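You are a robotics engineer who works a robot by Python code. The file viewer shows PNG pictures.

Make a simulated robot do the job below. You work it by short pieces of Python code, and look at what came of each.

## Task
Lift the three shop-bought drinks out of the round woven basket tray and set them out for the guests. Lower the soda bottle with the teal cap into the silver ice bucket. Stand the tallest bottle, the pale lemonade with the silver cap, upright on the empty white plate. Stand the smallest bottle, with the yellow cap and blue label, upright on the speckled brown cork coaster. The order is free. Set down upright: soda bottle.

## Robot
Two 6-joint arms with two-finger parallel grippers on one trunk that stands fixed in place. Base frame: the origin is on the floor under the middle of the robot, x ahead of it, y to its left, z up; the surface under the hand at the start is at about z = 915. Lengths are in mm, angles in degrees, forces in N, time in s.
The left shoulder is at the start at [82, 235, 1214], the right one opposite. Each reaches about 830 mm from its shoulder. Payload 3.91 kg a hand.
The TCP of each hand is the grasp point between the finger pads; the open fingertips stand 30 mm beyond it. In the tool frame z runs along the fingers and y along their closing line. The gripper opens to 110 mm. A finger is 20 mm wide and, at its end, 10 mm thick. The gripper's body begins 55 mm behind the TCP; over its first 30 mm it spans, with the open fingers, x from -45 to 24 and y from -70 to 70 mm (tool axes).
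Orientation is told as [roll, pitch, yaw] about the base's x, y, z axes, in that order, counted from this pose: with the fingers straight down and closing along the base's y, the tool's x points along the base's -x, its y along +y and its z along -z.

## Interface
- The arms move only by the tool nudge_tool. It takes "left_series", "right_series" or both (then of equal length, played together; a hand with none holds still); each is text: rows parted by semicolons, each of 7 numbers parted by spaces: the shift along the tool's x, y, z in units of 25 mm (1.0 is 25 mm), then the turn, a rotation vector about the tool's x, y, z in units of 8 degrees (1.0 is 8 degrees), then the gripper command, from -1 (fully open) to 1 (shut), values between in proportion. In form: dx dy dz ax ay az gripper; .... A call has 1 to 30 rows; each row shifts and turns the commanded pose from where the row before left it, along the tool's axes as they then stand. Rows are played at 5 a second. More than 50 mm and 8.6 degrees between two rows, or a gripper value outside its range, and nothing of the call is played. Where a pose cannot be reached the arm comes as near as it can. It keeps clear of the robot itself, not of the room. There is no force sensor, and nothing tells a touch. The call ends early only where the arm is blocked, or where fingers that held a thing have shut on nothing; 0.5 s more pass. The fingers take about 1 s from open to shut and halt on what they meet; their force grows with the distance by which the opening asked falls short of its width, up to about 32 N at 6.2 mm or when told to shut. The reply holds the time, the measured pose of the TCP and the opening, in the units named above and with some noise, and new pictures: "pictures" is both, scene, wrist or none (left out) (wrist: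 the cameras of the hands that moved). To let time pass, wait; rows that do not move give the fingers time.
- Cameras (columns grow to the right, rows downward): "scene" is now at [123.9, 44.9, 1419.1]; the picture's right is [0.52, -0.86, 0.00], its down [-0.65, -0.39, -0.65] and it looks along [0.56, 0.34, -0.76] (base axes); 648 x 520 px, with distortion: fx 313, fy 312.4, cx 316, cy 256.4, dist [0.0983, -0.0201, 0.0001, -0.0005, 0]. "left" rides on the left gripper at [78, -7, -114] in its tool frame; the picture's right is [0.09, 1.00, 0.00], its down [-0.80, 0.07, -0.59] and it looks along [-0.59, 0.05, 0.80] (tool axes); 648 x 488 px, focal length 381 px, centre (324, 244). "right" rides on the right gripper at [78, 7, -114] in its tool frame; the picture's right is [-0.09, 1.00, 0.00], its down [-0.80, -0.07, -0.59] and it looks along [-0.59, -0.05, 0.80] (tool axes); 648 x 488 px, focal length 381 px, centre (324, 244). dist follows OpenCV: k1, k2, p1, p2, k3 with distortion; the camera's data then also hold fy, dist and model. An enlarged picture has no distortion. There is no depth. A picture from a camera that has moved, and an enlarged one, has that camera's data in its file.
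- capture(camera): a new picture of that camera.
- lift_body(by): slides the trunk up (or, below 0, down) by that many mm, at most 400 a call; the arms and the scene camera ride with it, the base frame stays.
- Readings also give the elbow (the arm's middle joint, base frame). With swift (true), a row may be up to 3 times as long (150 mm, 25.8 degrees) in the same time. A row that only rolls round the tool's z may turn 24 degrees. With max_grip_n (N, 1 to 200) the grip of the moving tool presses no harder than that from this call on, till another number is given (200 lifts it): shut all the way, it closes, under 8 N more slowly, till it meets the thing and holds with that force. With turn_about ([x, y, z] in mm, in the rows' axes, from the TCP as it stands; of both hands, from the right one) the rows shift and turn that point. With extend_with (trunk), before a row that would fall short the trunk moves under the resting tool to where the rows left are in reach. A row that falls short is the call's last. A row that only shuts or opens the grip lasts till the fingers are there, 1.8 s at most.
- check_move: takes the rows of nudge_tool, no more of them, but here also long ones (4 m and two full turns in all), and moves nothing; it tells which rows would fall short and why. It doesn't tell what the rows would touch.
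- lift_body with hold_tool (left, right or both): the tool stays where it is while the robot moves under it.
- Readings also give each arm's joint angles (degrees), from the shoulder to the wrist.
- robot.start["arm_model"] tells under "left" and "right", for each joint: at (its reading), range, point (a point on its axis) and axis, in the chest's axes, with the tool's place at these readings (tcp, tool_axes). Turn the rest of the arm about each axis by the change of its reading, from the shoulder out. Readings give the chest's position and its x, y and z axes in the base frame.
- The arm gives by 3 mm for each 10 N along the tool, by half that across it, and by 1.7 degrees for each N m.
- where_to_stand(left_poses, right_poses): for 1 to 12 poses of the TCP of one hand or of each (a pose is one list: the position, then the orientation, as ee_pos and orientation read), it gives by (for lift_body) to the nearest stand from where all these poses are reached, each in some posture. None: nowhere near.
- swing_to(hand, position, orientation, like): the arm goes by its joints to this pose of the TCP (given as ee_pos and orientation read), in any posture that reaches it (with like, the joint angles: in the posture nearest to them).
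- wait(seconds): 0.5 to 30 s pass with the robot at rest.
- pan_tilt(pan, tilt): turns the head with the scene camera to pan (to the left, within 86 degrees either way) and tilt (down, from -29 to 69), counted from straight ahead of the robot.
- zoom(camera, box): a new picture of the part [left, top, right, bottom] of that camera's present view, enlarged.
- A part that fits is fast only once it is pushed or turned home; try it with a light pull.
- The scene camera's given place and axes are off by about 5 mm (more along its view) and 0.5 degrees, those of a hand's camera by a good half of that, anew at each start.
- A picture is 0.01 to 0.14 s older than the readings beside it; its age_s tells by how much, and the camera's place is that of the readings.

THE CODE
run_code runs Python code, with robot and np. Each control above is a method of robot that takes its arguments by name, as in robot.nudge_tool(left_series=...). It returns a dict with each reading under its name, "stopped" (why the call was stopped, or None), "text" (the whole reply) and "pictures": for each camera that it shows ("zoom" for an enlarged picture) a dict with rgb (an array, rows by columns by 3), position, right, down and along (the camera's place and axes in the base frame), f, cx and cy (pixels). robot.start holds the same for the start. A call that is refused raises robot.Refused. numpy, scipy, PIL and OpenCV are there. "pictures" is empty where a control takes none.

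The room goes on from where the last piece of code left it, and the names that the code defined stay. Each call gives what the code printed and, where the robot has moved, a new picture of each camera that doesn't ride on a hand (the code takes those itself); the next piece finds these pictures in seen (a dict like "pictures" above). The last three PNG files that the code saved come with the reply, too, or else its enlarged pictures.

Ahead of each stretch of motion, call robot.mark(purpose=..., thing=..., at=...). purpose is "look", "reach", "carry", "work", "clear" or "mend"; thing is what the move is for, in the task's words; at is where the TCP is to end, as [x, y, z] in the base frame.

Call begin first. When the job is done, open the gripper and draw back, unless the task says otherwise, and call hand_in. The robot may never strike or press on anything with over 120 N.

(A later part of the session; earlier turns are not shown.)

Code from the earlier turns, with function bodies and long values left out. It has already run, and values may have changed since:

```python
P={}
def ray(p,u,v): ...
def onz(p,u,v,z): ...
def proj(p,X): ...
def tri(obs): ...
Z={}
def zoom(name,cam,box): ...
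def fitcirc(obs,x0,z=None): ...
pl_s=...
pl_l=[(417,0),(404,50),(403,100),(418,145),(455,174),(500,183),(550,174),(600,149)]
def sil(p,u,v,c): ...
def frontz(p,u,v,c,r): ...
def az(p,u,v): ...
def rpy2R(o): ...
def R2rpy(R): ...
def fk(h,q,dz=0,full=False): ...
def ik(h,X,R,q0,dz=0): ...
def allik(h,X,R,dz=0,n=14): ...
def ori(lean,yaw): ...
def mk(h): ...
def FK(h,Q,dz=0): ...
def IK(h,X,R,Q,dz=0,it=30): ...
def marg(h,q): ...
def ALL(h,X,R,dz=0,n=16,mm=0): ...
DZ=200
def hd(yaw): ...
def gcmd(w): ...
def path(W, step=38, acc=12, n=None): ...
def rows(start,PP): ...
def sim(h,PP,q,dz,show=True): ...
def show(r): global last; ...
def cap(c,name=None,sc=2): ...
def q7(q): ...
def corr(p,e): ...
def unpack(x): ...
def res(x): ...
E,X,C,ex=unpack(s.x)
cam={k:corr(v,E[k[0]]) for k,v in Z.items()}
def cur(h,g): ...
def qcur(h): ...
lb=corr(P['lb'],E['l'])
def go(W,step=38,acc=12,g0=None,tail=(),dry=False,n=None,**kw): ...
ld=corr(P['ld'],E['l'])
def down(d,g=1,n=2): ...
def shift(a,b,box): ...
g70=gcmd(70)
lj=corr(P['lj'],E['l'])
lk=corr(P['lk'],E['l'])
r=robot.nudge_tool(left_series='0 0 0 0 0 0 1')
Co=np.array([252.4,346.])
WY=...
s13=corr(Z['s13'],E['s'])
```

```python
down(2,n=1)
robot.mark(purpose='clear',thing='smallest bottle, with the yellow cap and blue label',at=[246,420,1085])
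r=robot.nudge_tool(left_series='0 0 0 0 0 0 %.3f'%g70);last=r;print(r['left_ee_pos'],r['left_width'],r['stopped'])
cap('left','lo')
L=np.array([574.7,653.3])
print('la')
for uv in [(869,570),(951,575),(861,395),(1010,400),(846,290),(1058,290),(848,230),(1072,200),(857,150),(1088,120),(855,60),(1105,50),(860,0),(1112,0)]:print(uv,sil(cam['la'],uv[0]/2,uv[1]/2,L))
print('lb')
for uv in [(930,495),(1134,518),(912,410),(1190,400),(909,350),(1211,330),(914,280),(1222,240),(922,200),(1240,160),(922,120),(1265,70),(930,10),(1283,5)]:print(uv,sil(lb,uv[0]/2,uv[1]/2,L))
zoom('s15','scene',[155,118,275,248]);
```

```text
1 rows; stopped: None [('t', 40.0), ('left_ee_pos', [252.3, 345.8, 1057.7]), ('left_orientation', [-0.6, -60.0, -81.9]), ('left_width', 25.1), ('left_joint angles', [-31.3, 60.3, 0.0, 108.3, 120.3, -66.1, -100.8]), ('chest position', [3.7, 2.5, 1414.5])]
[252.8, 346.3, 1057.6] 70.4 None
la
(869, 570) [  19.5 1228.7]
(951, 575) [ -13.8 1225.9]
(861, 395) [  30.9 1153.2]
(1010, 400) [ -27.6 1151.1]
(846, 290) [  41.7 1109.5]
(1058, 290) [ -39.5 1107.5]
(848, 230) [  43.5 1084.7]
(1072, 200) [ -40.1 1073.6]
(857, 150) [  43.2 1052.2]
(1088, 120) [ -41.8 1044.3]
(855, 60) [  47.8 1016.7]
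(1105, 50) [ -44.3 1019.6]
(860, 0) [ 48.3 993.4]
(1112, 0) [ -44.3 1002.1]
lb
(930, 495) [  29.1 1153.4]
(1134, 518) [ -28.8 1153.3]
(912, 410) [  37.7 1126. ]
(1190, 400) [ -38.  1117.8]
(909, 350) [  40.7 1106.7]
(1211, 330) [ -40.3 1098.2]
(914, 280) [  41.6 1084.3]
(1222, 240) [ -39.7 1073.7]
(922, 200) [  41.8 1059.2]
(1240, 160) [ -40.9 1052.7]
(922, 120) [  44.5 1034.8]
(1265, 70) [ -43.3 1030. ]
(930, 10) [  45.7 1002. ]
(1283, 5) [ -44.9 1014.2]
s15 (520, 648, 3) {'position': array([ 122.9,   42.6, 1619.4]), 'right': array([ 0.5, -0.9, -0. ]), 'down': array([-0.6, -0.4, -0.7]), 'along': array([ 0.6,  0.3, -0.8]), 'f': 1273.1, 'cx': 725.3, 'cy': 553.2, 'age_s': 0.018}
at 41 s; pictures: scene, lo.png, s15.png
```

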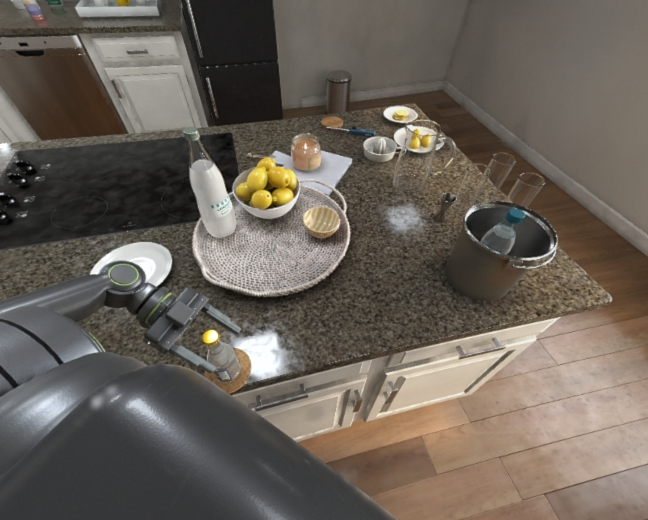

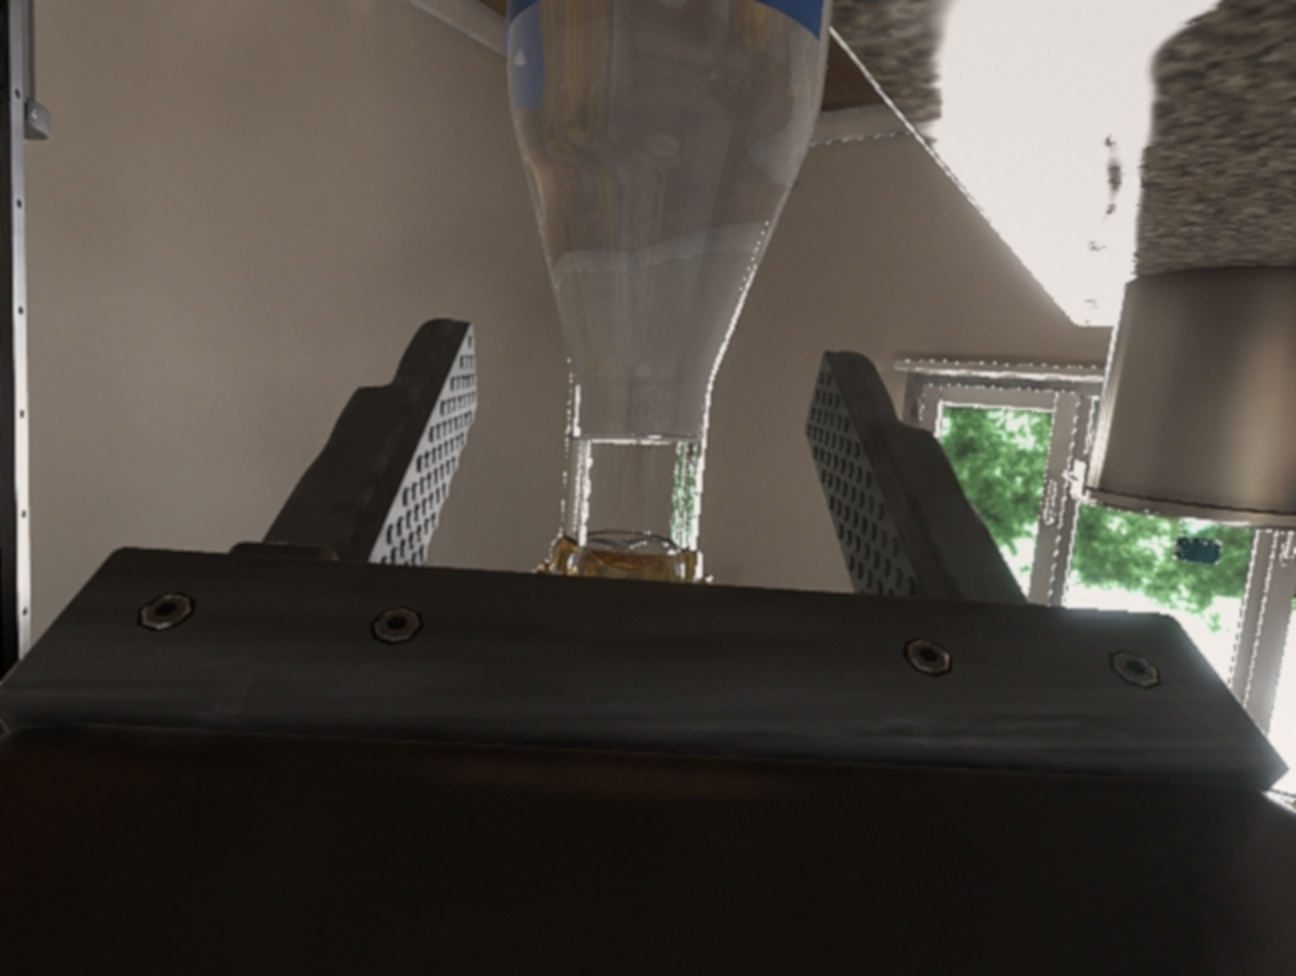

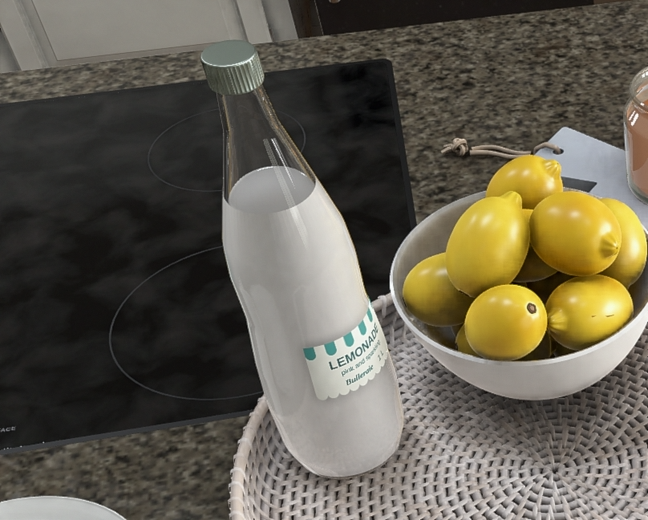

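```python
s15=corr(Z['s15'],E['s'])
bw=fitcirc([(s15,[(390,275),(398,245),(425,215),(465,195),(400,310),(440,345),(500,364),(560,357),(615,332)]),(lk,[(u/2,v/2) for u,v in[(991,345),(1010,325),(1080,314),(1200,311),(1290,310)]]),(lj,[(u/2,v/2) for u,v in[(935,264),(960,240),(1050,218),(1200,210)]]),(cam['la'],[(u/2,v/2) for u,v in[(493,108),(858,150)]])],[700,580,95,1020]);print('bowl',bw)
print('lemon left',tri([(s15,440,290),(cam['la'],790/2,128/2),(cam['s2'],240,113)]))
print('lemon top',tri([(s15,488,243),(cam['la'],700/2,205/2),(cam['s2'],286,52)]))
print('lemon front',tri([(s15,506,322),(lj,1168/2,275/2),(cam['s2'],307,134)]))
print('cap',tri([(s15,228,53),(ld,1113/2,468/2)]))
lbs=[(290,455),(305,470),(335,478),(365,473),(390,457),(403,432)]
for z in (923,927,931):print(z,fitcirc([(s15,lbs)],[575,653,42],z))
zoom('s16','scene',[78,228,184,312]);
```

```text
bowl (array([ 739.8,  588.9,  109.8, 1013.2]), np.float64(11.403884492106087))
lemon left (array([ 670.3,  621.4, 1020.8]), [np.float64(1.6499557364263284), np.float64(0.641841341627243), np.float64(1.0648521286917598)])
lemon top (array([ 690.3,  585.9, 1061.8]), [np.float64(2.1911177523112335), np.float64(3.3935276866891977), np.float64(1.7861310379198883)])
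lemon front (array([ 655.9,  549.3, 1032.5]), [np.float64(0.7847564693270991), np.float64(0.8632653067394738), np.float64(0.26112214320236826)])
cap (array([ 574.5,  653. , 1242.3]), [np.float64(1.1712956485223551), np.float64(1.1712956485223718)])
923 (array([579.2, 662.6,  43.5]), np.float64(0.5952156591332951))
927 (array([576.6, 659.1,  43.2]), np.float64(0.5917852172185079))
931 (array([573.9, 655.5,  43. ]), np.float64(0.5883547397783317))
s16 (520, 648, 3) {'position': array([ 122.9,   42.6, 1619.4]), 'right': array([ 0.5, -0.9, -0. ]), 'down': array([-0.6, -0.4, -0.7]), 'along': array([ 0.6,  0.3, -0.8]), 'f': 1968.4, 'cx': 1445.6, 'cy': 175.9, 'age_s': 0.018}
at 41 s; pictures: s16.png
```

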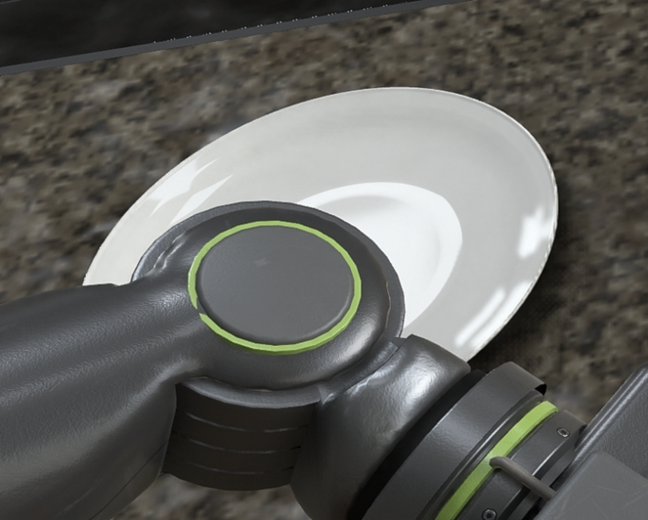

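```python
s16=corr(Z['s16'],E['s'])
pl3=[(84,280),(110,232),(170,172),(250,123),(330,95),(400,87),(470,99),(525,130),(553,175),(556,220),(540,270),(505,325),(475,356)]
print(fitcirc([(s16,pl3),(cam['s3'],pl_s),(cam['l2'],pl_l)],[326,742,100,935]))
for z in(918,921,924):print('well',z,fitcirc([(cam['s3'],[(205,275),(225,248),(260,223),(300,207),(340,198),(385,196)])],[326,742,50],z))
Lg=np.array([574.7,653.3,1086.]);yl=30
preL=Lg-95*hd(yl)+[0,0,14]
c=cur('left',g70)
Wb=[[*(c[:3]-40*hd(-82)+[0,0,10]),0,-60,-82,g70],[*(c[:3]-78*hd(-82)+[4,0,22]),0,-60,-81,g70]]
Wl=[[330,445,1100,0,-60,-52,gcmd(85)],[425,495,1108,0,-61,-12,gcmd(100)],[470,565,1106,0,-71,20,-1],[*preL,0,-80,yl,-1]]
go(Wb+Wl+[[*Lg,0,-80,yl,-1],[*(Lg+[0,0,70]),0,-80,yl,-1],[450,705,1155,0,-80,50,-1],[326,742,1110,0,-80,70,-1],[326,742,1082,0,-80,70,-1]],44,14,dry=True)
```

```text
(array([326.5, 743.1, 100. , 934.1]), np.float64(2.2382324638632554))
well 918 (array([328.4, 755.8,  49.4]), np.float64(0.6927335819790486))
well 921 (array([327.2, 751.5,  49.1]), np.float64(0.6885665705837667))
well 924 (array([326. , 747.2,  48.8]), np.float64(0.6843995163490391))
[ 251.3  354.3 1059.4   -0.5  -60.1  -81.9] [ -31.1   61.1  106.6  122.   -66.9 -102.3] e0.0 dq2 m35 elb [ -35.6  535.5 1271.4]
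[ 248.1  375.8 1064.8   -0.1  -60.   -82. ] [ -32.8   65.   104.2  127.2  -66.7 -106.9] e0.0 dq5 m33 elb [ -32.8  546.  1293.1]
[ 246.3  410.7 1074.8    0.   -60.   -81.6] [ -34.6   70.3   99.5  134.7  -68.2 -113.3] e0.0 dq8 m29 elb [ -24.7  558.6 1322.3]
[ 258.6  432.9 1087.9    0.   -60.   -75.8] [ -37.2   75.1   97.7  143.2  -64.1 -115.9] e0.0 dq9 m21 elb [ -18.2  567.2 1349.9]
[ 281.7  437.  1093.2    0.   -60.   -68.3] [ -37.6   76.2   98.7  147.5  -57.2 -113.7] e0.0 dq7 m17 elb [ -15.5  569.1 1356.2]
[ 305.   439.9 1096.8    0.   -60.   -60.7] [ -37.5   76.6  100.2  150.3  -49.8 -110.6] e0.0 dq7 m14 elb [ -13.7  569.9 1357.8]
[ 327.   444.1 1099.6    0.   -60.   -53.1] [ -37.1   76.7  101.7  152.3  -42.3 -107.3] e0.0 dq8 m12 elb [ -12.5  570.1 1357.3]
[ 347.   451.3 1102.     0.   -60.   -45.5] [ -36.6   76.5  103.   153.7  -34.8 -104. ] e0.0 dq7 m10 elb [ -11.5  570.1 1356. ]
[ 366.8  459.4 1104.1    0.   -60.1  -38. ] [-35.5  75.9 104.3 153.1 -27.2 -99.1] e0.0 dq8 m11 elb [ -10.4  569.5 1351.2]
[ 385.8  468.6 1105.9    0.   -60.3  -30.4] [-33.8  74.8 105.5 148.6 -19.8 -90.9] e0.0 dq8 m15 elb [  -9.2  568.  1343. ]
[ 403.4  478.7 1107.2    0.   -60.5  -22.8] [-31.7  73.1 106.6 135.  -12.9 -74.3] e0.0 dq17 m29 elb [  -7.6  565.7 1331.5]
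[ 419.1  489.9 1107.9    0.   -60.8  -15.3] [-29.4  71.  107.5  97.6  -8.4 -34.6] e0.0 dq40 m37 elb [  -5.5  562.3 1317.5]
[ 432.   502.2 1108.     0.   -61.4   -7.7] [-27.1  68.6 108.1  47.6 -10.   17. ] e0.0 dq52 m36 elb [  -3.2  557.7 1301.8]
[ 442.2  515.9 1107.7    0.   -62.9   -0.3] [-24.9  65.8 108.2  21.2 -14.7  43.9] e0.0 dq27 m36 elb [  -1.2  551.4 1284.1]
[ 451.1  531.  1107.3    0.   -65.2    6.9] [-22.7  62.5 107.6   6.4 -19.8  58. ] e0.0 dq15 m36 elb [   1.7  543.2 1264.4]
[ 460.3  547.9 1106.7    0.   -68.    14. ] [-20.   59.  106.1  -4.  -24.6  66.7] e0.0 dq10 m38 elb [   7.5  533.1 1243.1]
[ 471.2  567.2 1105.9    0.   -71.4   20.7] [-16.7  55.2 103.3 -13.  -28.6  73.1] e0.0 dq9 m41 elb [  17.9  521.5 1221. ]
[ 479.8  585.1 1103.7    0.   -76.3   26.5] [-13.8  51.1  99.4 -25.4 -30.5  81.4] e0.0 dq12 m45 elb [  28.3  507.1 1198.8]
[ 499.7  612.4 1098.5    0.   -80.    30. ] [ -8.9  48.6  91.3 -34.7 -28.5  87.8] e0.0 dq9 m53 elb [  52.5  497.8 1183.6]
[ 537.   634.8 1092.1    0.   -80.    30. ] [ -1.3  47.   80.9 -34.2 -22.9  85.3] e0.0 dq10 m63 elb [  93.   491.8 1175.8]
[ 574.7  653.3 1087.4    0.   -80.    30. ] [  6.8  45.3  69.8 -35.4 -17.3  83.6] e0.0 dq11 m68 elb [ 137.2  483.2 1172.9]
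[ 574.7  653.3 1131.4    0.   -80.    30. ] [  5.6  49.8  77.1 -21.1 -22.5  73.2] e0.0 dq14 m67 elb [ 129.1  502.2 1192.2]
[ 557.   661.1 1155.9    0.   -80.    32.8] [  2.6  53.8  82.9 -18.3 -28.8  75. ] e0.0 dq6 m61 elb [ 112.9  517.8 1209.3]
[ 516.7  678.5 1155.7    0.   -80.    39.3] [ -3.1  56.8  87.4 -22.3 -36.4  83.9] e0.0 dq9 m57 elb [  84.9  528.4 1222.1]
[ 476.   695.2 1155.3    0.   -80.    45.8] [ -8.6  59.7  91.  -24.  -44.   91. ] e0.0 dq8 m53 elb [  60.1  537.6 1237.9]
[ 434.7  710.1 1154.1    0.   -80.    52.5] [-14.   62.4  94.1 -24.4 -51.6  97. ] e0.0 dq8 m50 elb [  38.5  545.  1254.9]
[ 393.3  722.8 1147.4    0.   -80.    59.1] [-18.8  63.9  95.9 -24.6 -58.5 102.2] e0.0 dq7 m47 elb [  20.1  548.1 1266.9]
[ 352.9  734.5 1134.7    0.   -80.    65.7] [-22.6  63.8  96.3 -25.1 -64.  106.4] e0.0 dq5 m43 elb [   4.6  546.9 1270.9]
[ 326.3  741.9 1112.7    0.   -80.    69.9] [-23.5  61.   94.1 -27.4 -65.7 108.4] e0.0 dq3 m42 elb [  -4.6  538.2 1257.8]
[ 326.   742.  1090.4    0.   -80.    70. ] [-21.7  57.   90.7 -31.2 -63.2 108.2] e0.0 dq4 m44 elb [  -3.1  526.  1235.6]
[ 326.  742. 1082.    0.  -80.   70.] [-21.   55.6  89.3 -32.6 -62.2 108.3] e0.0 dq1 m45 elb [  -2.1  521.4 1227.9]
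Traceback (most recent call last):
  File "code34", line 11, in <module>
    go(Wb+Wl+[[*Lg,0,-80,yl,-1],[*(Lg+[0,0,70]),0,-80,yl,-1],[450,705,1155,0,-80,50,-1],[326,742,1110,0,-80,70,-1],[326,742,1082,0,-80,70,-1]],44,14,dry=True)
    ~~^^^^^^^^^^^^^^^^^^^^^^^^^^^^^^^^^^^^^^^^^^^^^^^^^^^^^^^^^^^^^^^^^^^^^^^^^^^^^^^^^^^^^^^^^^^^^^^^^^^^^^^^^^^^^^^^^^^^^^^^^^^^^^^^^^^^^^^^^^^^^^^^^^^^^^^^
  File "code21", line 7, in go
    sim('left',PP,qcur('left'),last['chest position'][2]-CH[2]);print(len(PP),robot.check_move(left_series=txt)['text']);return
                                                                              ~~~~~~~~~~~~~~~~^^^^^^^^^^^^^^^^^
Refused: the rows must be a list of 1 to 30 entries
at 41 s; pictures: none, as the robot has not moved
```

```python
Wb=[[*(c[:3]-40*hd(-82)+[0,0,8]),0,-60,-82,g70],[*(c[:3]-72*hd(-82)+[4,0,16]),0,-60,-81,gcmd(76)]]
qa=sim('left',path([c]+Wb),qcur('left'),DZ,show=False)
preL=Lg-105*hd(yl)+[0,0,14]
qb=[q for q in ALL('left',preL,ori(80,yl),DZ) if q[4]<0 and q[1]<108][0];print(qa,qb)
Wl=[]
for s_ in np.linspace(0,1,9)[1:]:
    p,r,ps_,_=FK('left',qa+s_*(qb-qa),DZ);Wl.append([*p[0],*R2rpy(r[0]),gcmd(min(110,76+60*s_))])
    tips=[p[0]+r[0]@[0,y,30] for y in(-65,65)]
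    print(np.array(Wl[-1]),'cam',p[0]+r[0]@[100,-7,-110],'tips',tips,'dL',[np.linalg.norm(t[:2]-L).round() for t in tips],'dY',[np.linalg.norm(t[:2]-Co).round() for t in tips])
```

```text
[ -34.6   70.5   98.2  135.5  -68.6 -114.1] [-12.   48.8  95.5 -35.4 -30.8  88.8]
[ 252.2  447.1 1022.6  -13.2  -40.8  -60.6   -0.5] cam [ 196.1  583.9 1039.4] tips [array([ 195.8,  404.5, 1011.8]), array([315.5, 449.8, 989.3])] dL [np.float64(453.0), np.float64(330.0)] dY [np.float64(81.0), np.float64(121.0)]
[269.8 487.4 986.5 -10.  -24.5 -47.1  -0.7] cam [ 185.9  595.7 1044.6] tips [array([224.2, 434.8, 969.8]), array([324.4, 515. , 949.3])] dL [np.float64(413.0), np.float64(286.0)] dY [np.float64(93.0), np.float64(184.0)]
[298.1 531.3 968.8   0.5 -16.3 -33.1  -0.8] cam [ 187.4  593.8 1046.4] tips [array([269.9, 472.4, 939.5]), array([340.6, 581.5, 940.6])] dL [np.float64(354.0), np.float64(245.0)] dY [np.float64(128.0), np.float64(252.0)]
[334.  571.6 970.6  13.1 -18.4 -19.3  -0.9] cam [ 202.6  584.  1039.3] tips [array([328.4, 513.7, 928.8]), array([361.5, 636.3, 956.8])] dL [np.float64(283.0), np.float64(214.0)] dY [np.float64(184.0), np.float64(310.0)]
[373.9 601.9 989.6  23.1 -29.5  -8.5  -1. ] cam [ 232.6  572.7 1026.1] tips [array([392.7, 550.5, 943.4]), array([385.5, 672.5, 987.8])] dL [np.float64(209.0), np.float64(190.0)] dY [np.float64(248.0), np.float64(353.0)]
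[ 414.   617.7 1021.6   28.2  -45.9   -1.2   -1. ] cam [ 276.   562.4 1014.8] tips [array([454.2, 573.8, 981.8]), array([ 412.4,  689.2, 1024.6])] dL [np.float64(144.0), np.float64(166.0)] dY [np.float64(304.0), np.float64(379.0)]
[ 451.3  617.1 1060.6   26.2  -64.1    5.4   -1. ] cam [ 327.3  550.3 1012.4] tips [array([ 505.3,  576.9, 1036.2]), array([ 442.9,  688.2, 1061.3])] dL [np.float64(103.0), np.float64(136.0)] dY [np.float64(342.0), np.float64(392.0)]
[ 483.8  600.8 1100.1    0.   -80.    30.    -1. ] cam [ 378.4  531.9 1020.7] tips [array([ 541.9,  559.3, 1094.9]), array([ 476.8,  671.8, 1094.9])] dL [np.float64(100.0), np.float64(100.0)] dY [np.float64(360.0), np.float64(396.0)]
at 41 s; pictures: none, as the robot has not moved
```

```python
Wl=[[305,452,1078,0,-50,-56,gcmd(88)],[385,502,1083,0,-46,-16,gcmd(102)],[452,568,1094,0,-62,18,-1],[*preL,0,-80,yl,-1]]
go(Wb+Wl,46,14,dry=True)
```

```text
[ 251.2  354.3 1059.    -0.5  -60.1  -81.9] [ -31.1   61.1  106.5  121.9  -67.  -102.3] e0.0 dq1 m35 elb [ -35.8  535.2 1271. ]
[ 247.9  375.7 1063.3   -0.1  -60.   -82. ] [ -32.7   64.7  104.   126.8  -66.9 -106.8] e0.0 dq5 m33 elb [ -33.2  545.1 1291.2]
[ 246.8  410.5 1072.     0.   -60.   -81.4] [ -34.2   69.6   99.2  134.   -68.4 -112.9] e0.0 dq7 m30 elb [ -25.4  557.1 1318. ]
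[ 258.6  434.1 1075.9    0.   -57.6  -75. ] [ -36.8   73.7   97.9  139.4  -62.5 -113.8] e0.0 dq6 m25 elb [ -21.2  564.8 1342.3]
[ 276.1  441.1 1076.8    0.   -54.2  -68. ] [ -38.3   76.2  100.   140.9  -53.7 -109.8] e0.0 dq9 m23 elb [ -17.4  568.8 1357.3]
[ 294.1  447.  1077.4    0.   -51.3  -60.7] [ -39.1   78.1  102.3  140.8  -45.1 -103.9] e0.0 dq9 m23 elb [ -13.1  571.6 1367.6]
[ 311.1  455.7 1078.4    0.   -49.5  -53.1] [-39.5  79.3 103.6 140.5 -37.8 -97.8] e0.0 dq7 m23 elb [  -9.9  573.2 1373.7]
[ 327.2  465.  1079.3    0.   -48.4  -45.4] [-39.4  79.9 104.8 138.7 -30.9 -90.3] e0.0 dq8 m25 elb [  -7.5  574.1 1376.4]
[ 342.6  474.  1080.2    0.   -47.4  -37.7] [-38.6  79.9 106.1 132.7 -24.6 -78.9] e0.0 dq11 m27 elb [  -5.7  574.4 1375.4]
[ 357.9  483.2 1081.     0.   -46.6  -29.9] [-37.2  79.3 107.3 119.8 -19.6 -61. ] e0.0 dq18 m29 elb [  -4.3  574.1 1370.4]
[ 373.1  493.2 1082.     0.   -46.1  -22.1] [-35.1  78.  108.2  98.6 -17.2 -35.3] e0.0 dq26 m31 elb [  -2.7  573.  1361.2]
[ 388.4  504.7 1083.3    0.   -46.1  -14.3] [-32.3  76.3 108.6  75.5 -18.1  -8.2] e0.0 dq27 m34 elb [  -0.3  571.2 1348.5]
[ 403.1  517.7 1085.2    0.   -47.6   -6.6] [-29.7  74.  108.4  57.  -20.   13.1] e0.0 dq21 m36 elb [   1.1  568.  1332.9]
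[ 416.7  531.1 1087.4    0.   -50.5    0.7] [-27.3  71.1 108.   41.  -22.1  30.4] e0.0 dq17 m36 elb [   1.9  563.2 1314.8]
[ 429.8  544.7 1089.8    0.   -54.3    7.5] [-24.8  67.7 107.2  26.6 -24.6  44.6] e0.0 dq14 m37 elb [   3.4  556.3 1293.8]
[ 442.9  558.5 1092.3    0.   -58.7   13.9] [-22.   63.8 106.   13.7 -27.4  55.7] e0.0 dq13 m38 elb [   6.9  547.  1270. ]
[ 456.5  572.5 1094.8    0.   -63.8   19.9] [-18.8  59.5 104.    1.6 -30.   64.4] e0.0 dq12 m40 elb [  13.7  535.1 1244.2]
[ 468.5  584.9 1097.     0.   -69.9   24.7] [-15.9  55.  101.2 -12.  -31.   73.2] e0.0 dq14 m43 elb [  21.5  520.7 1218.9]
[ 477.   593.7 1098.7    0.   -75.3   27.8] [-13.8  51.5  98.4 -24.2 -31.   81.1] e0.0 dq12 m46 elb [  28.7  508.5 1200.4]
[ 482.   598.9 1099.6    0.   -78.7   29.4] [-12.5  49.5  96.3 -32.3 -30.9  86.6] e0.0 dq8 m48 elb [  34.   500.9 1190. ]
[ 483.8  600.8 1100.     0.   -80.    30. ] [-12.   48.8  95.4 -35.5 -30.8  88.8] e0.0 dq3 m49 elb [  36.1  498.1 1186.3]
21 every row is in reach
at 41 s; pictures: scene
```

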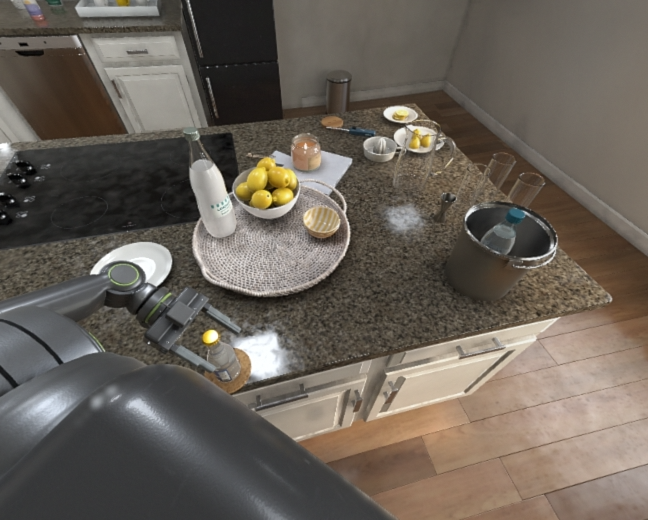

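```python
go(Wb,36,13,g0=g70)
robot.mark(purpose='reach',thing='tallest bottle, the pale lemonade with the silver cap',at=[575,653,1086])
go(Wl,47,18,g0=gcmd(76))
cap('left','lp');
```

```text
5 rows; stopped: None [('t', 42.4), ('left_ee_pos', [246.9, 417.4, 1074.0]), ('left_orientation', [0.6, -59.7, -81.7]), ('left_width', 76.6), ('left_joint angles', [-36.0, 71.6, 0.0, 99.1, 136.5, -67.3, -115.4]), ('chest position', [3.5, 2.6, 1414.4])]
19 rows; stopped: None [('t', 46.5), ('left_ee_pos', [483.1, 602.1, 1100.1]), ('left_orientation', [-1.4, -79.8, 31.5]), ('left_width', 108.2), ('left_joint angles', [-12.8, 49.5, 0.0, 96.2, -35.2, -31.3, 89.7]), ('chest position', [4.3, 0.3, 1413.6])]
at 47 s; pictures: scene, lp.png
```

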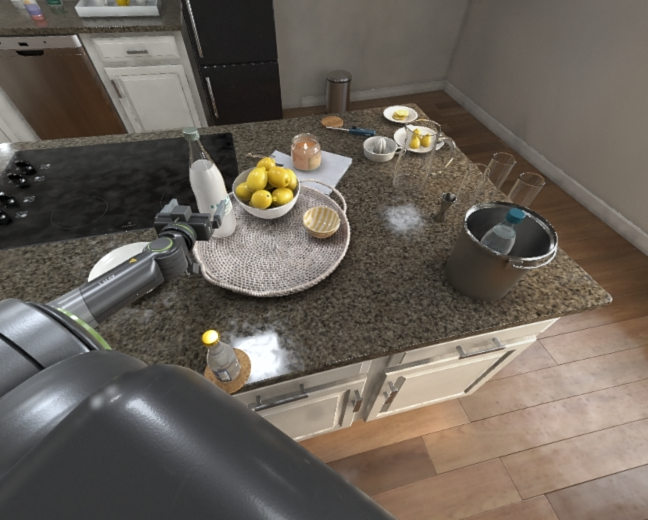

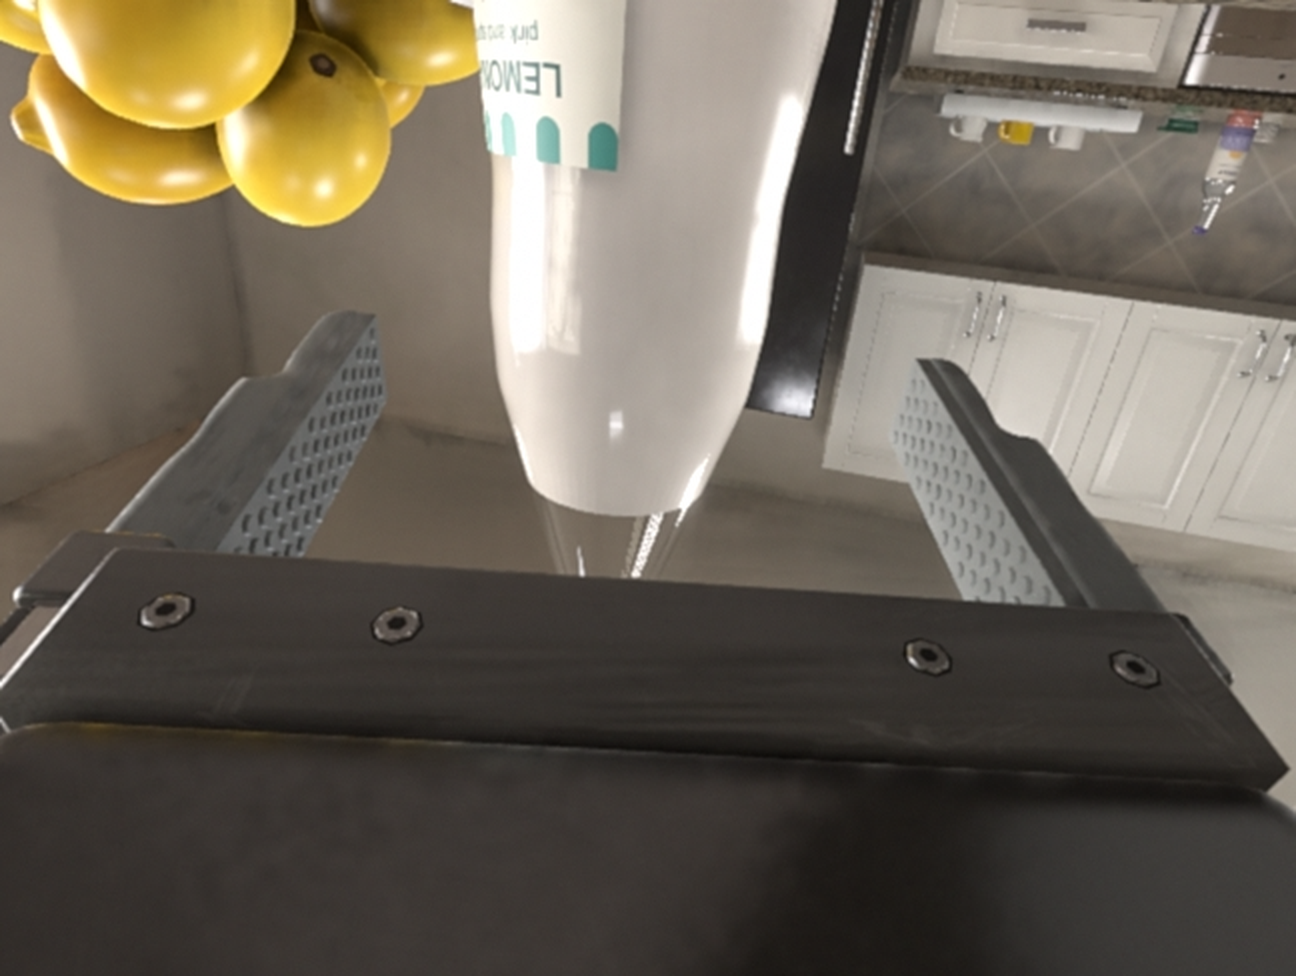

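```python
lp=corr(P['lp'],E['l'])
ss=[sil(lp,u/2,v/2,L) for u,v in[(528,482),(701,497),(498,370),(754,380),(490,290),(771,290),(493,200),(786,200),(474,20),(834,20)]];print(ss)
o=-np.mean([s[0] for s in ss]);print('left offset',o)
assert abs(o)<5
Lg=np.r_[L+o*hd(120)[:2],1084]
go([[*(Lg-50*hd(30)+[0,0,4]),0,-80,30,-1],[*Lg,0,-80,30,-1]],22,7)
cap('left','lq');zoom('s17','scene',[140,118,290,268]);
```

```text
[array([  29.7, 1155.4]), array([ -28.5, 1155.8]), array([  39.6, 1116.8]), array([ -39.7, 1112.8]), array([  42. , 1092.7]), array([ -40.4, 1085.3]), array([  41.2, 1068.1]), array([ -40.5, 1060.7]), array([  46., 1026.]), array([ -45.1, 1017.8])]
left offset -0.43938318316706243
8 rows; stopped: None [('t', 48.4), ('left_ee_pos', [575.2, 653.0, 1084.6]), ('left_orientation', [1.8, -80.2, 28.3]), ('left_width', 108.2), ('left_joint angles', [5.9, 45.4, 0.0, 70.7, -37.4, -17.7, 85.6]), ('chest position', [5.5, 1.9, 1414.2])]
s17 (520, 648, 3) {'position': array([ 124.7,   42.8, 1619.3]), 'right': array([ 0.5, -0.9, -0. ]), 'down': array([-0.7, -0.4, -0.7]), 'along': array([ 0.6,  0.3, -0.8]), 'f': 1100.5, 'cx': 669.6, 'cy': 478.8, 'age_s': 0.021}
at 48 s; pictures: scene, lq.png, s17.png
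```

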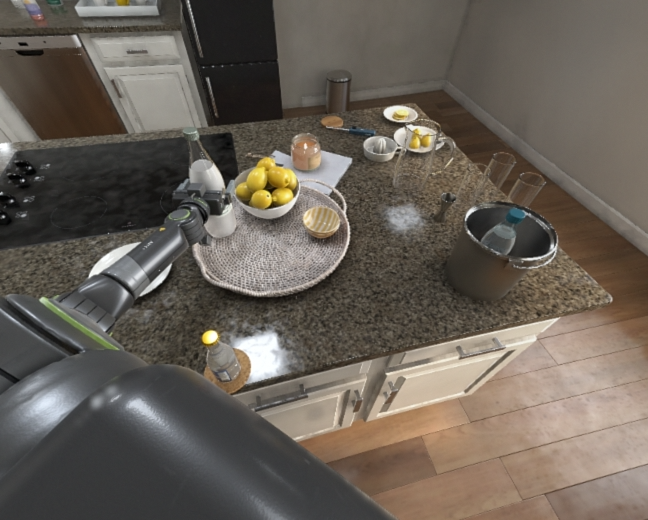

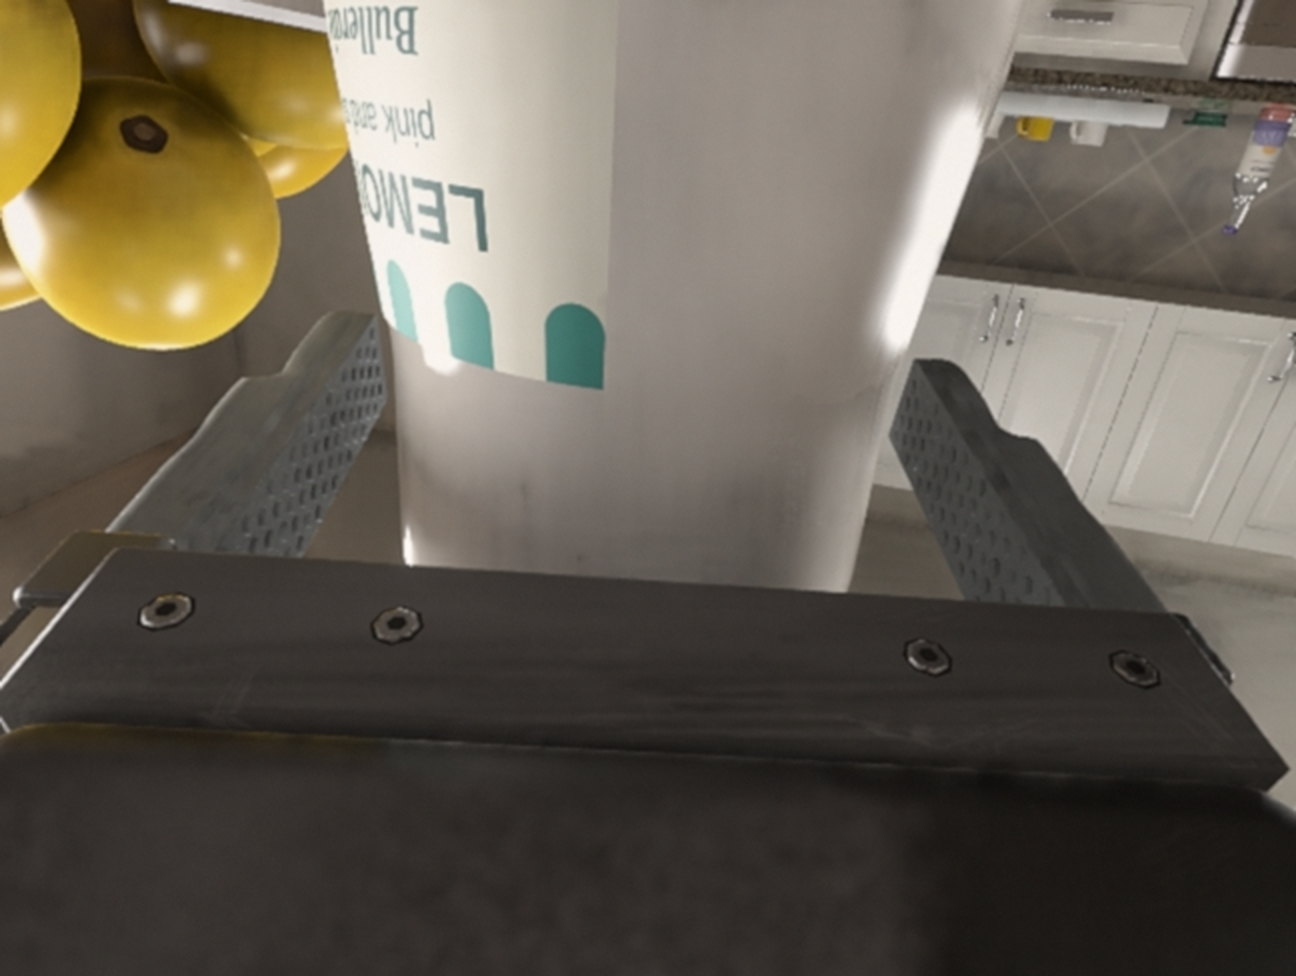

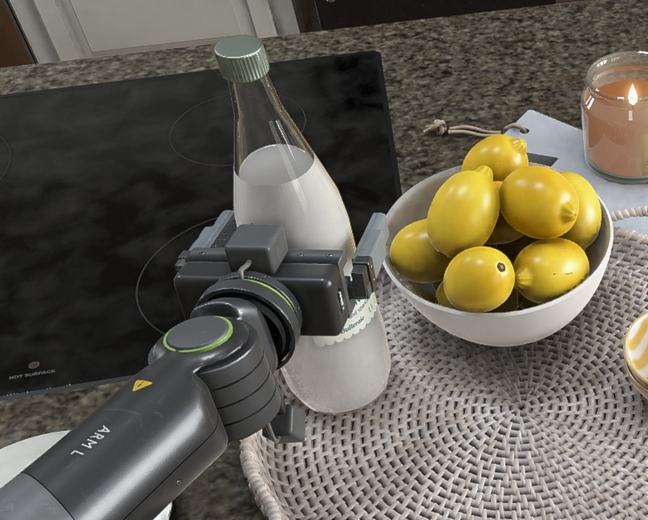

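```python
r=robot.nudge_tool(left_series='0 0 0 0 0 0 1');last=r;print(r['left_ee_pos'],r['left_orientation'],r['left_width'],r['stopped'])
G_lem=cur('left',1);cap('left','lr')
assert 76<r['left_width']<86
robot.mark(purpose='carry',thing='tallest bottle, the pale lemonade with the silver cap',at=[326,743,1082])
go([[574,653,1120,0,-80,30,1],[568,655,1162,0,-80,31,1]],20,6)
cap('left','ls');zoom('s18','scene',[130,90,300,260]);
```

```text
[574.7, 652.3, 1083.0] [1.3, -79.9, 28.7] 81.2 None
8 rows; stopped: None [('t', 52.6), ('left_ee_pos', [566.4, 657.1, 1163.9]), ('left_orientation', [-1.5, -80.1, 32.8]), ('left_width', 81.2), ('left_joint angles', [2.4, 55.1, 0.0, 84.8, -15.9, -28.9, 73.8]), ('chest position', [7.2, 4.3, 1414.1])]
s18 (520, 648, 3) {'position': array([ 127.4,   46.5, 1618.9]), 'right': array([ 0.5, -0.9, -0. ]), 'down': array([-0.7, -0.4, -0.6]), 'along': array([ 0.6,  0.3, -0.8]), 'f': 978.7, 'cx': 630.2, 'cy': 508.4, 'age_s': 0.045}
at 53 s; pictures: scene, lr.png, ls.png, s18.png
```

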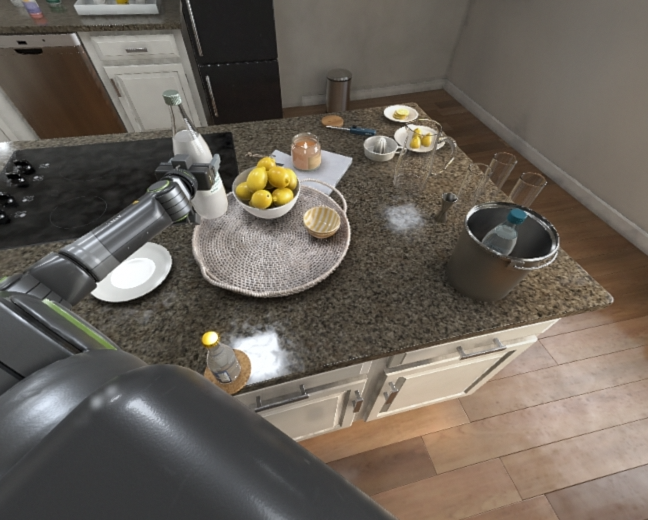

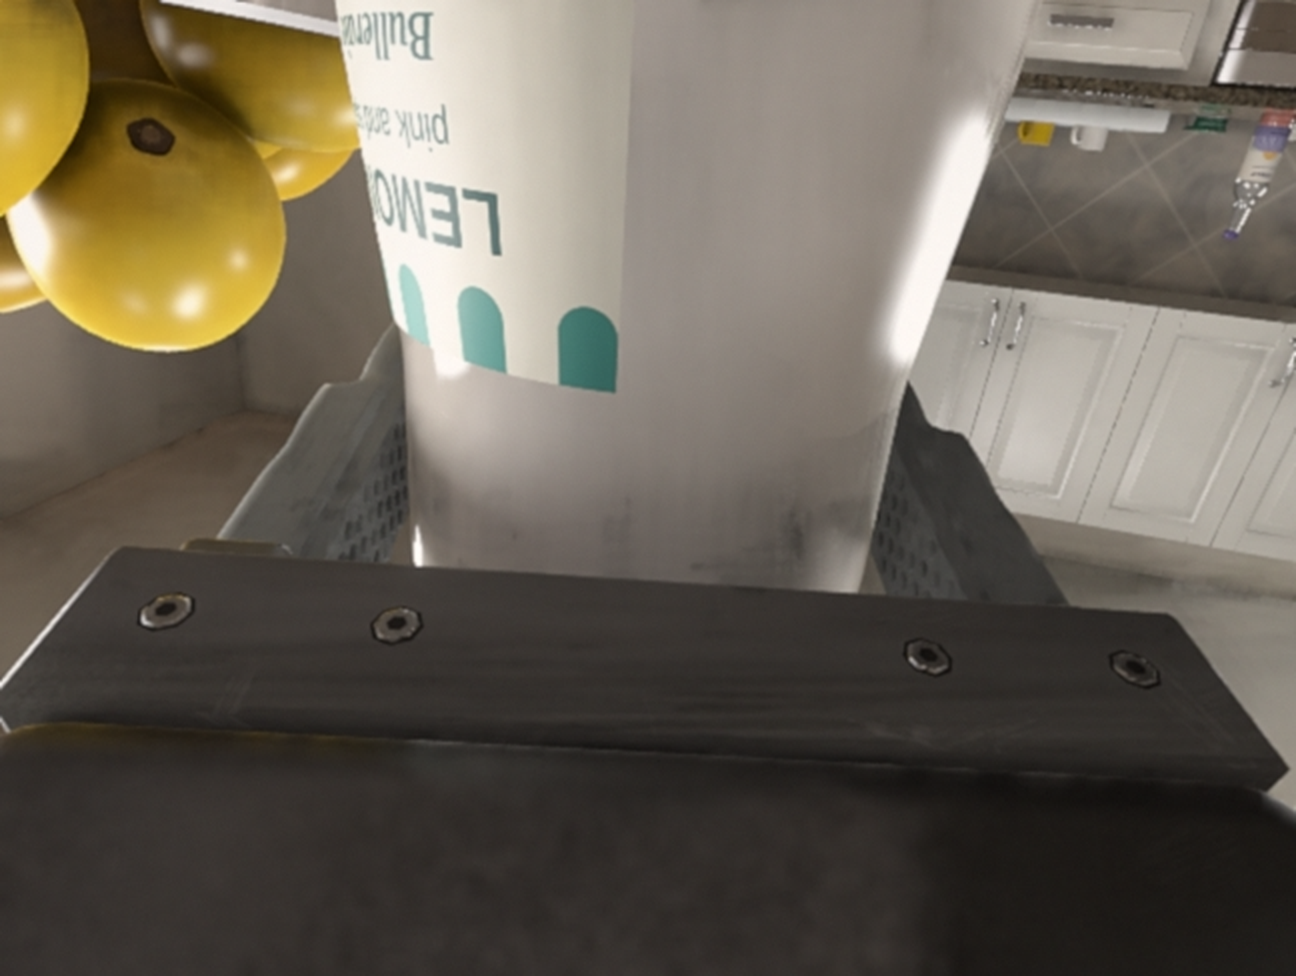

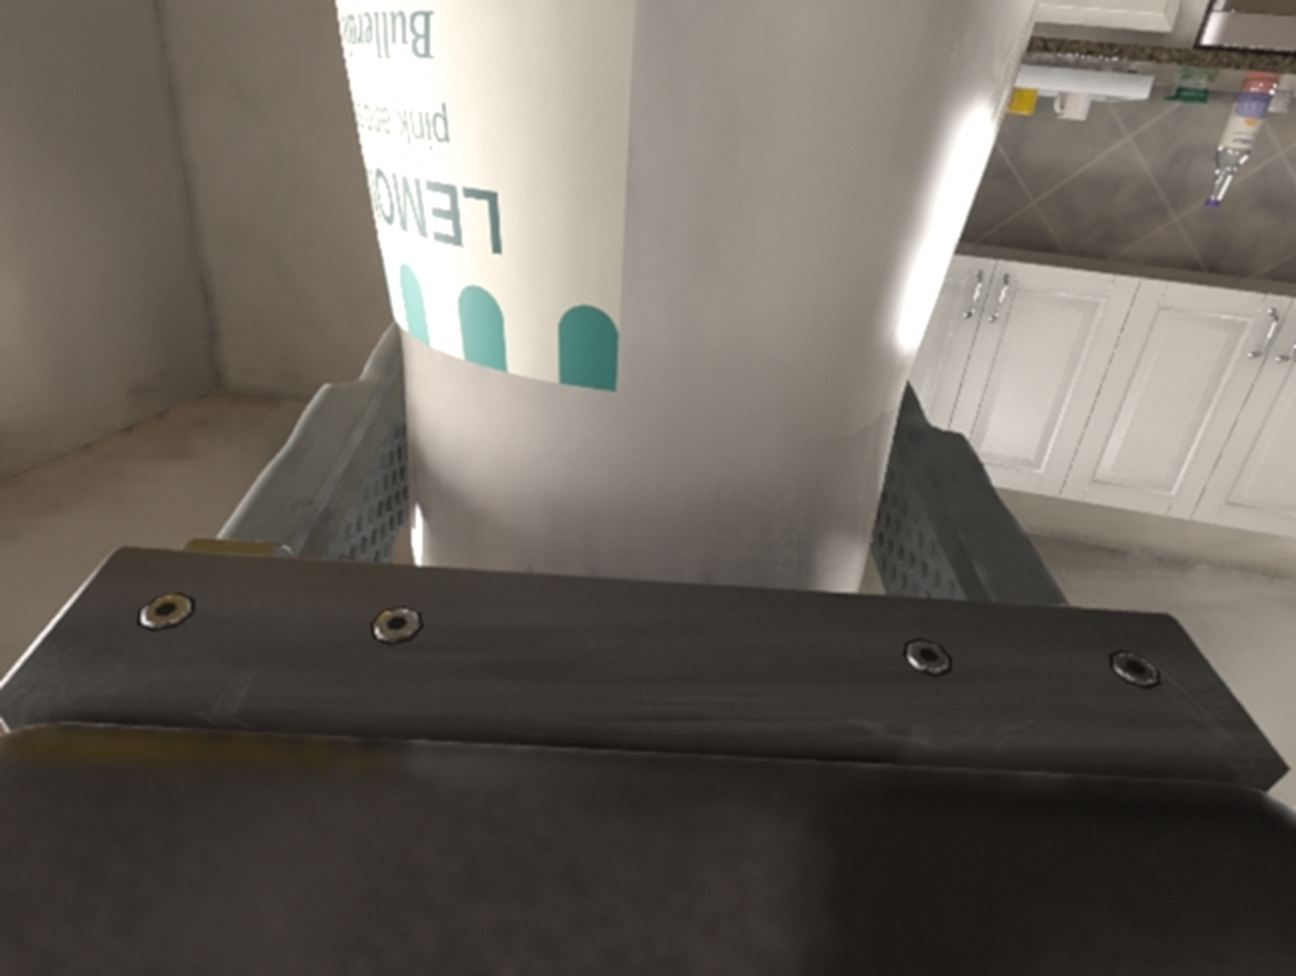

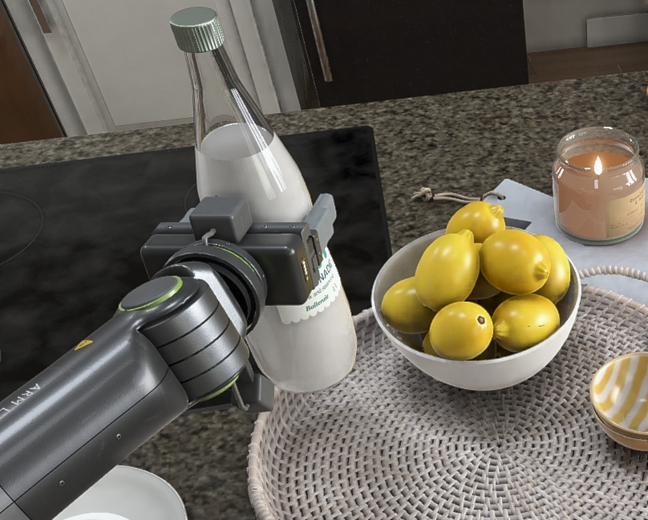

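```python
Pc=np.array([326.5,744.])
W=[[460,700,1160,0,-80,45,1],[370,731,1142,0,-80,57,1],[*Pc,1106,0,-80,62,1]]
q=sim('left',path([cur('left',1)]+W+[[*Pc,1080,0,-80,62,1],[*(Pc-105*hd(62)[:2]),1100,0,-80,62,1]]),qcur('left'),DZ,show=False);print(q,FK('left',q,DZ)[2][0])
go(W,32,8)
cap('left','lt');zoom('s19','scene',[30,130,210,320]);
```

```text
[-36.6  55.2 111.  -38.8 -68.7 110.6] [[  79.9  165.5 1414.6]
 [  69.6  234.7 1417.9]
 [ -72.2  512.  1257.1]
 [   9.6  514.4 1209.2]
 [ 189.3  486.1 1133.1]
 [ 214.8  533.9 1123.5]]
13 rows; stopped: None [('t', 55.8), ('left_ee_pos', [328.4, 744.4, 1105.6]), ('left_orientation', [1.1, -79.8, 60.7]), ('left_width', 81.2), ('left_joint angles', [-28.7, 63.3, 0.0, 94.4, -31.5, -57.5, 114.3]), ('chest position', [5.9, 4.7, 1413.9])]
s19 (520, 648, 3) {'position': array([ 124.9,   47.1, 1619.1]), 'right': array([ 0.5, -0.9,  0. ]), 'down': array([-0.7, -0.4, -0.6]), 'along': array([ 0.6,  0.3, -0.8]), 'f': 873.0, 'cx': 843.2, 'cy': 344.5, 'age_s': 0.044}
at 56 s; pictures: scene, lt.png, s19.png
```

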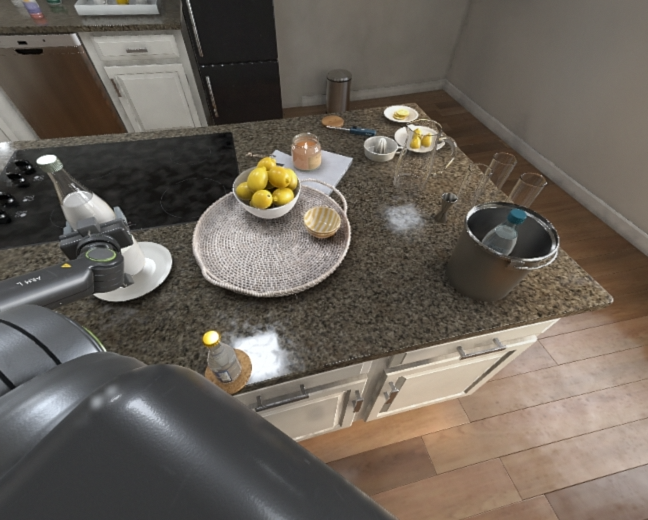

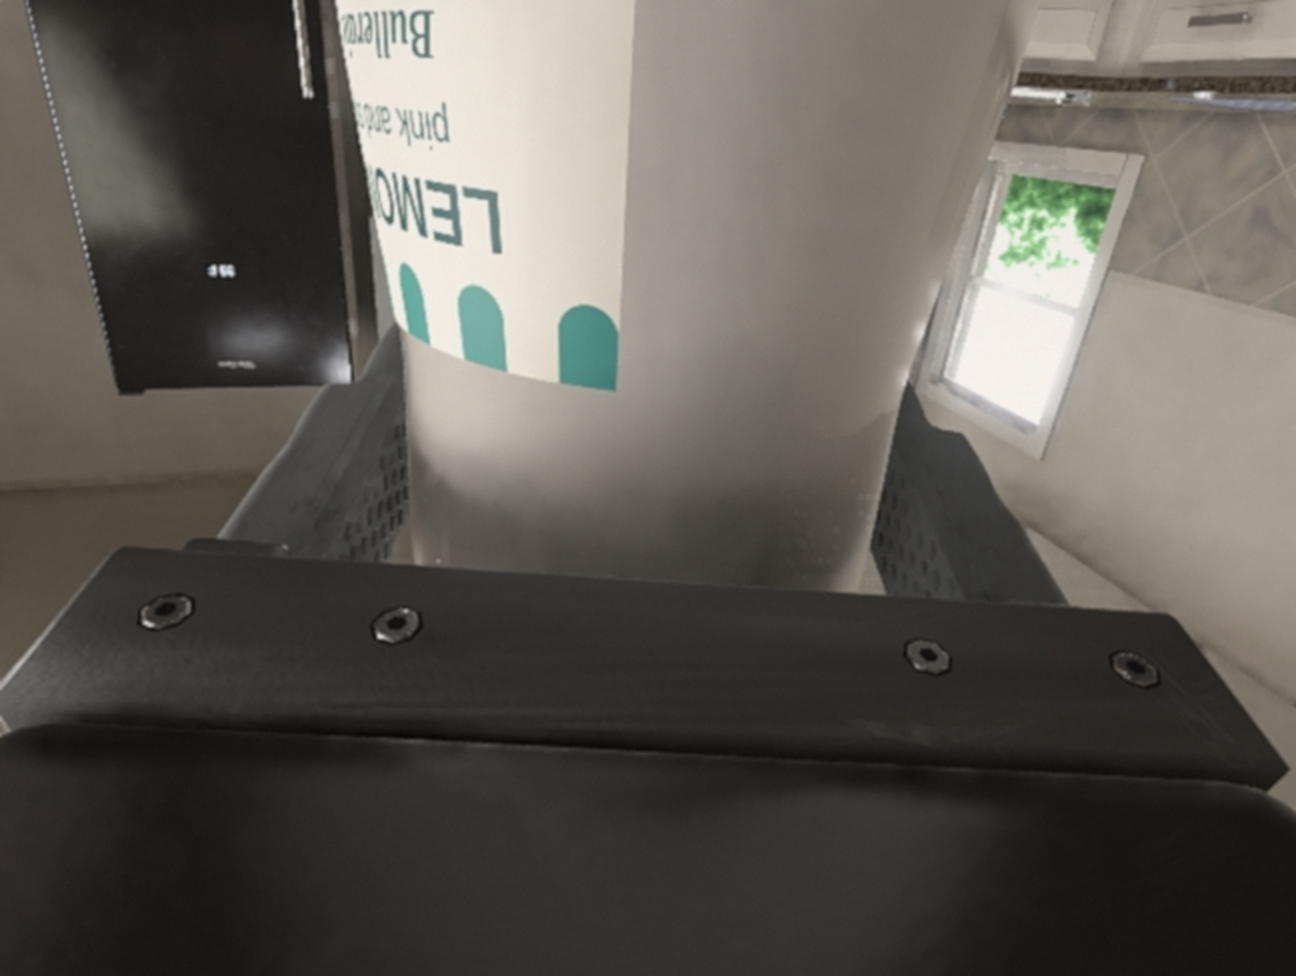

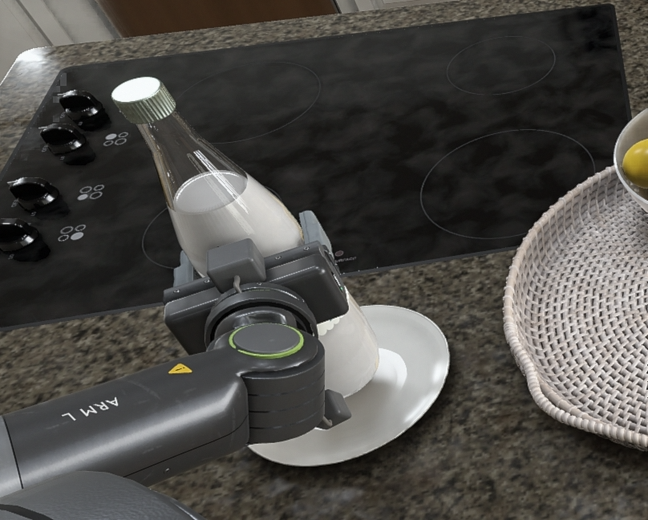

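```python
s19=corr(Z['s19'],E['s']);print('cap',onz(s19,135,88,1264.7))
print('plate',fitcirc([(s19,[(380,305),(420,313),(445,337),(449,365),(435,402),(400,437),(350,460),(305,466),(265,458)])],[326,743,100],934))
go([[326.7,743.6,1090,0.3,-80,61.6,1],[326.7,743.6,1079.5,0.3,-80,61.6,1]],6,2.5)
cap('left','lu');print('label shift',shift('lt','lu',(200,70,320,205)));zoom('s20','scene',[80,225,185,310]);
```

```text
cap [ 324.9  747.9 1264.7]
plate (array([326.8, 743.1, 100.3]), np.float64(1.6672475929533448))
7 rows; stopped: None [('t', 58.0), ('left_ee_pos', [325.9, 742.6, 1080.0]), ('left_orientation', [-0.3, -80.0, 62.1]), ('left_width', 81.2), ('left_joint angles', [-26.3, 58.1, 0.0, 90.6, -36.6, -54.7, 114.2]), ('chest position', [5.7, 4.6, 1413.9])]
label shift [-0.019999999552965164, 0.15000000596046448]
s20 (520, 648, 3) {'position': array([ 124.8,   47.1, 1619.1]), 'right': array([ 0.5, -0.9,  0. ]), 'down': array([-0.7, -0.4, -0.6]), 'along': array([ 0.6,  0.3, -0.8]), 'f': 1944.6, 'cx': 1423.6, 'cy': 192.2, 'age_s': 0.035}
at 58 s; pictures: scene, lu.png, s20.png
```

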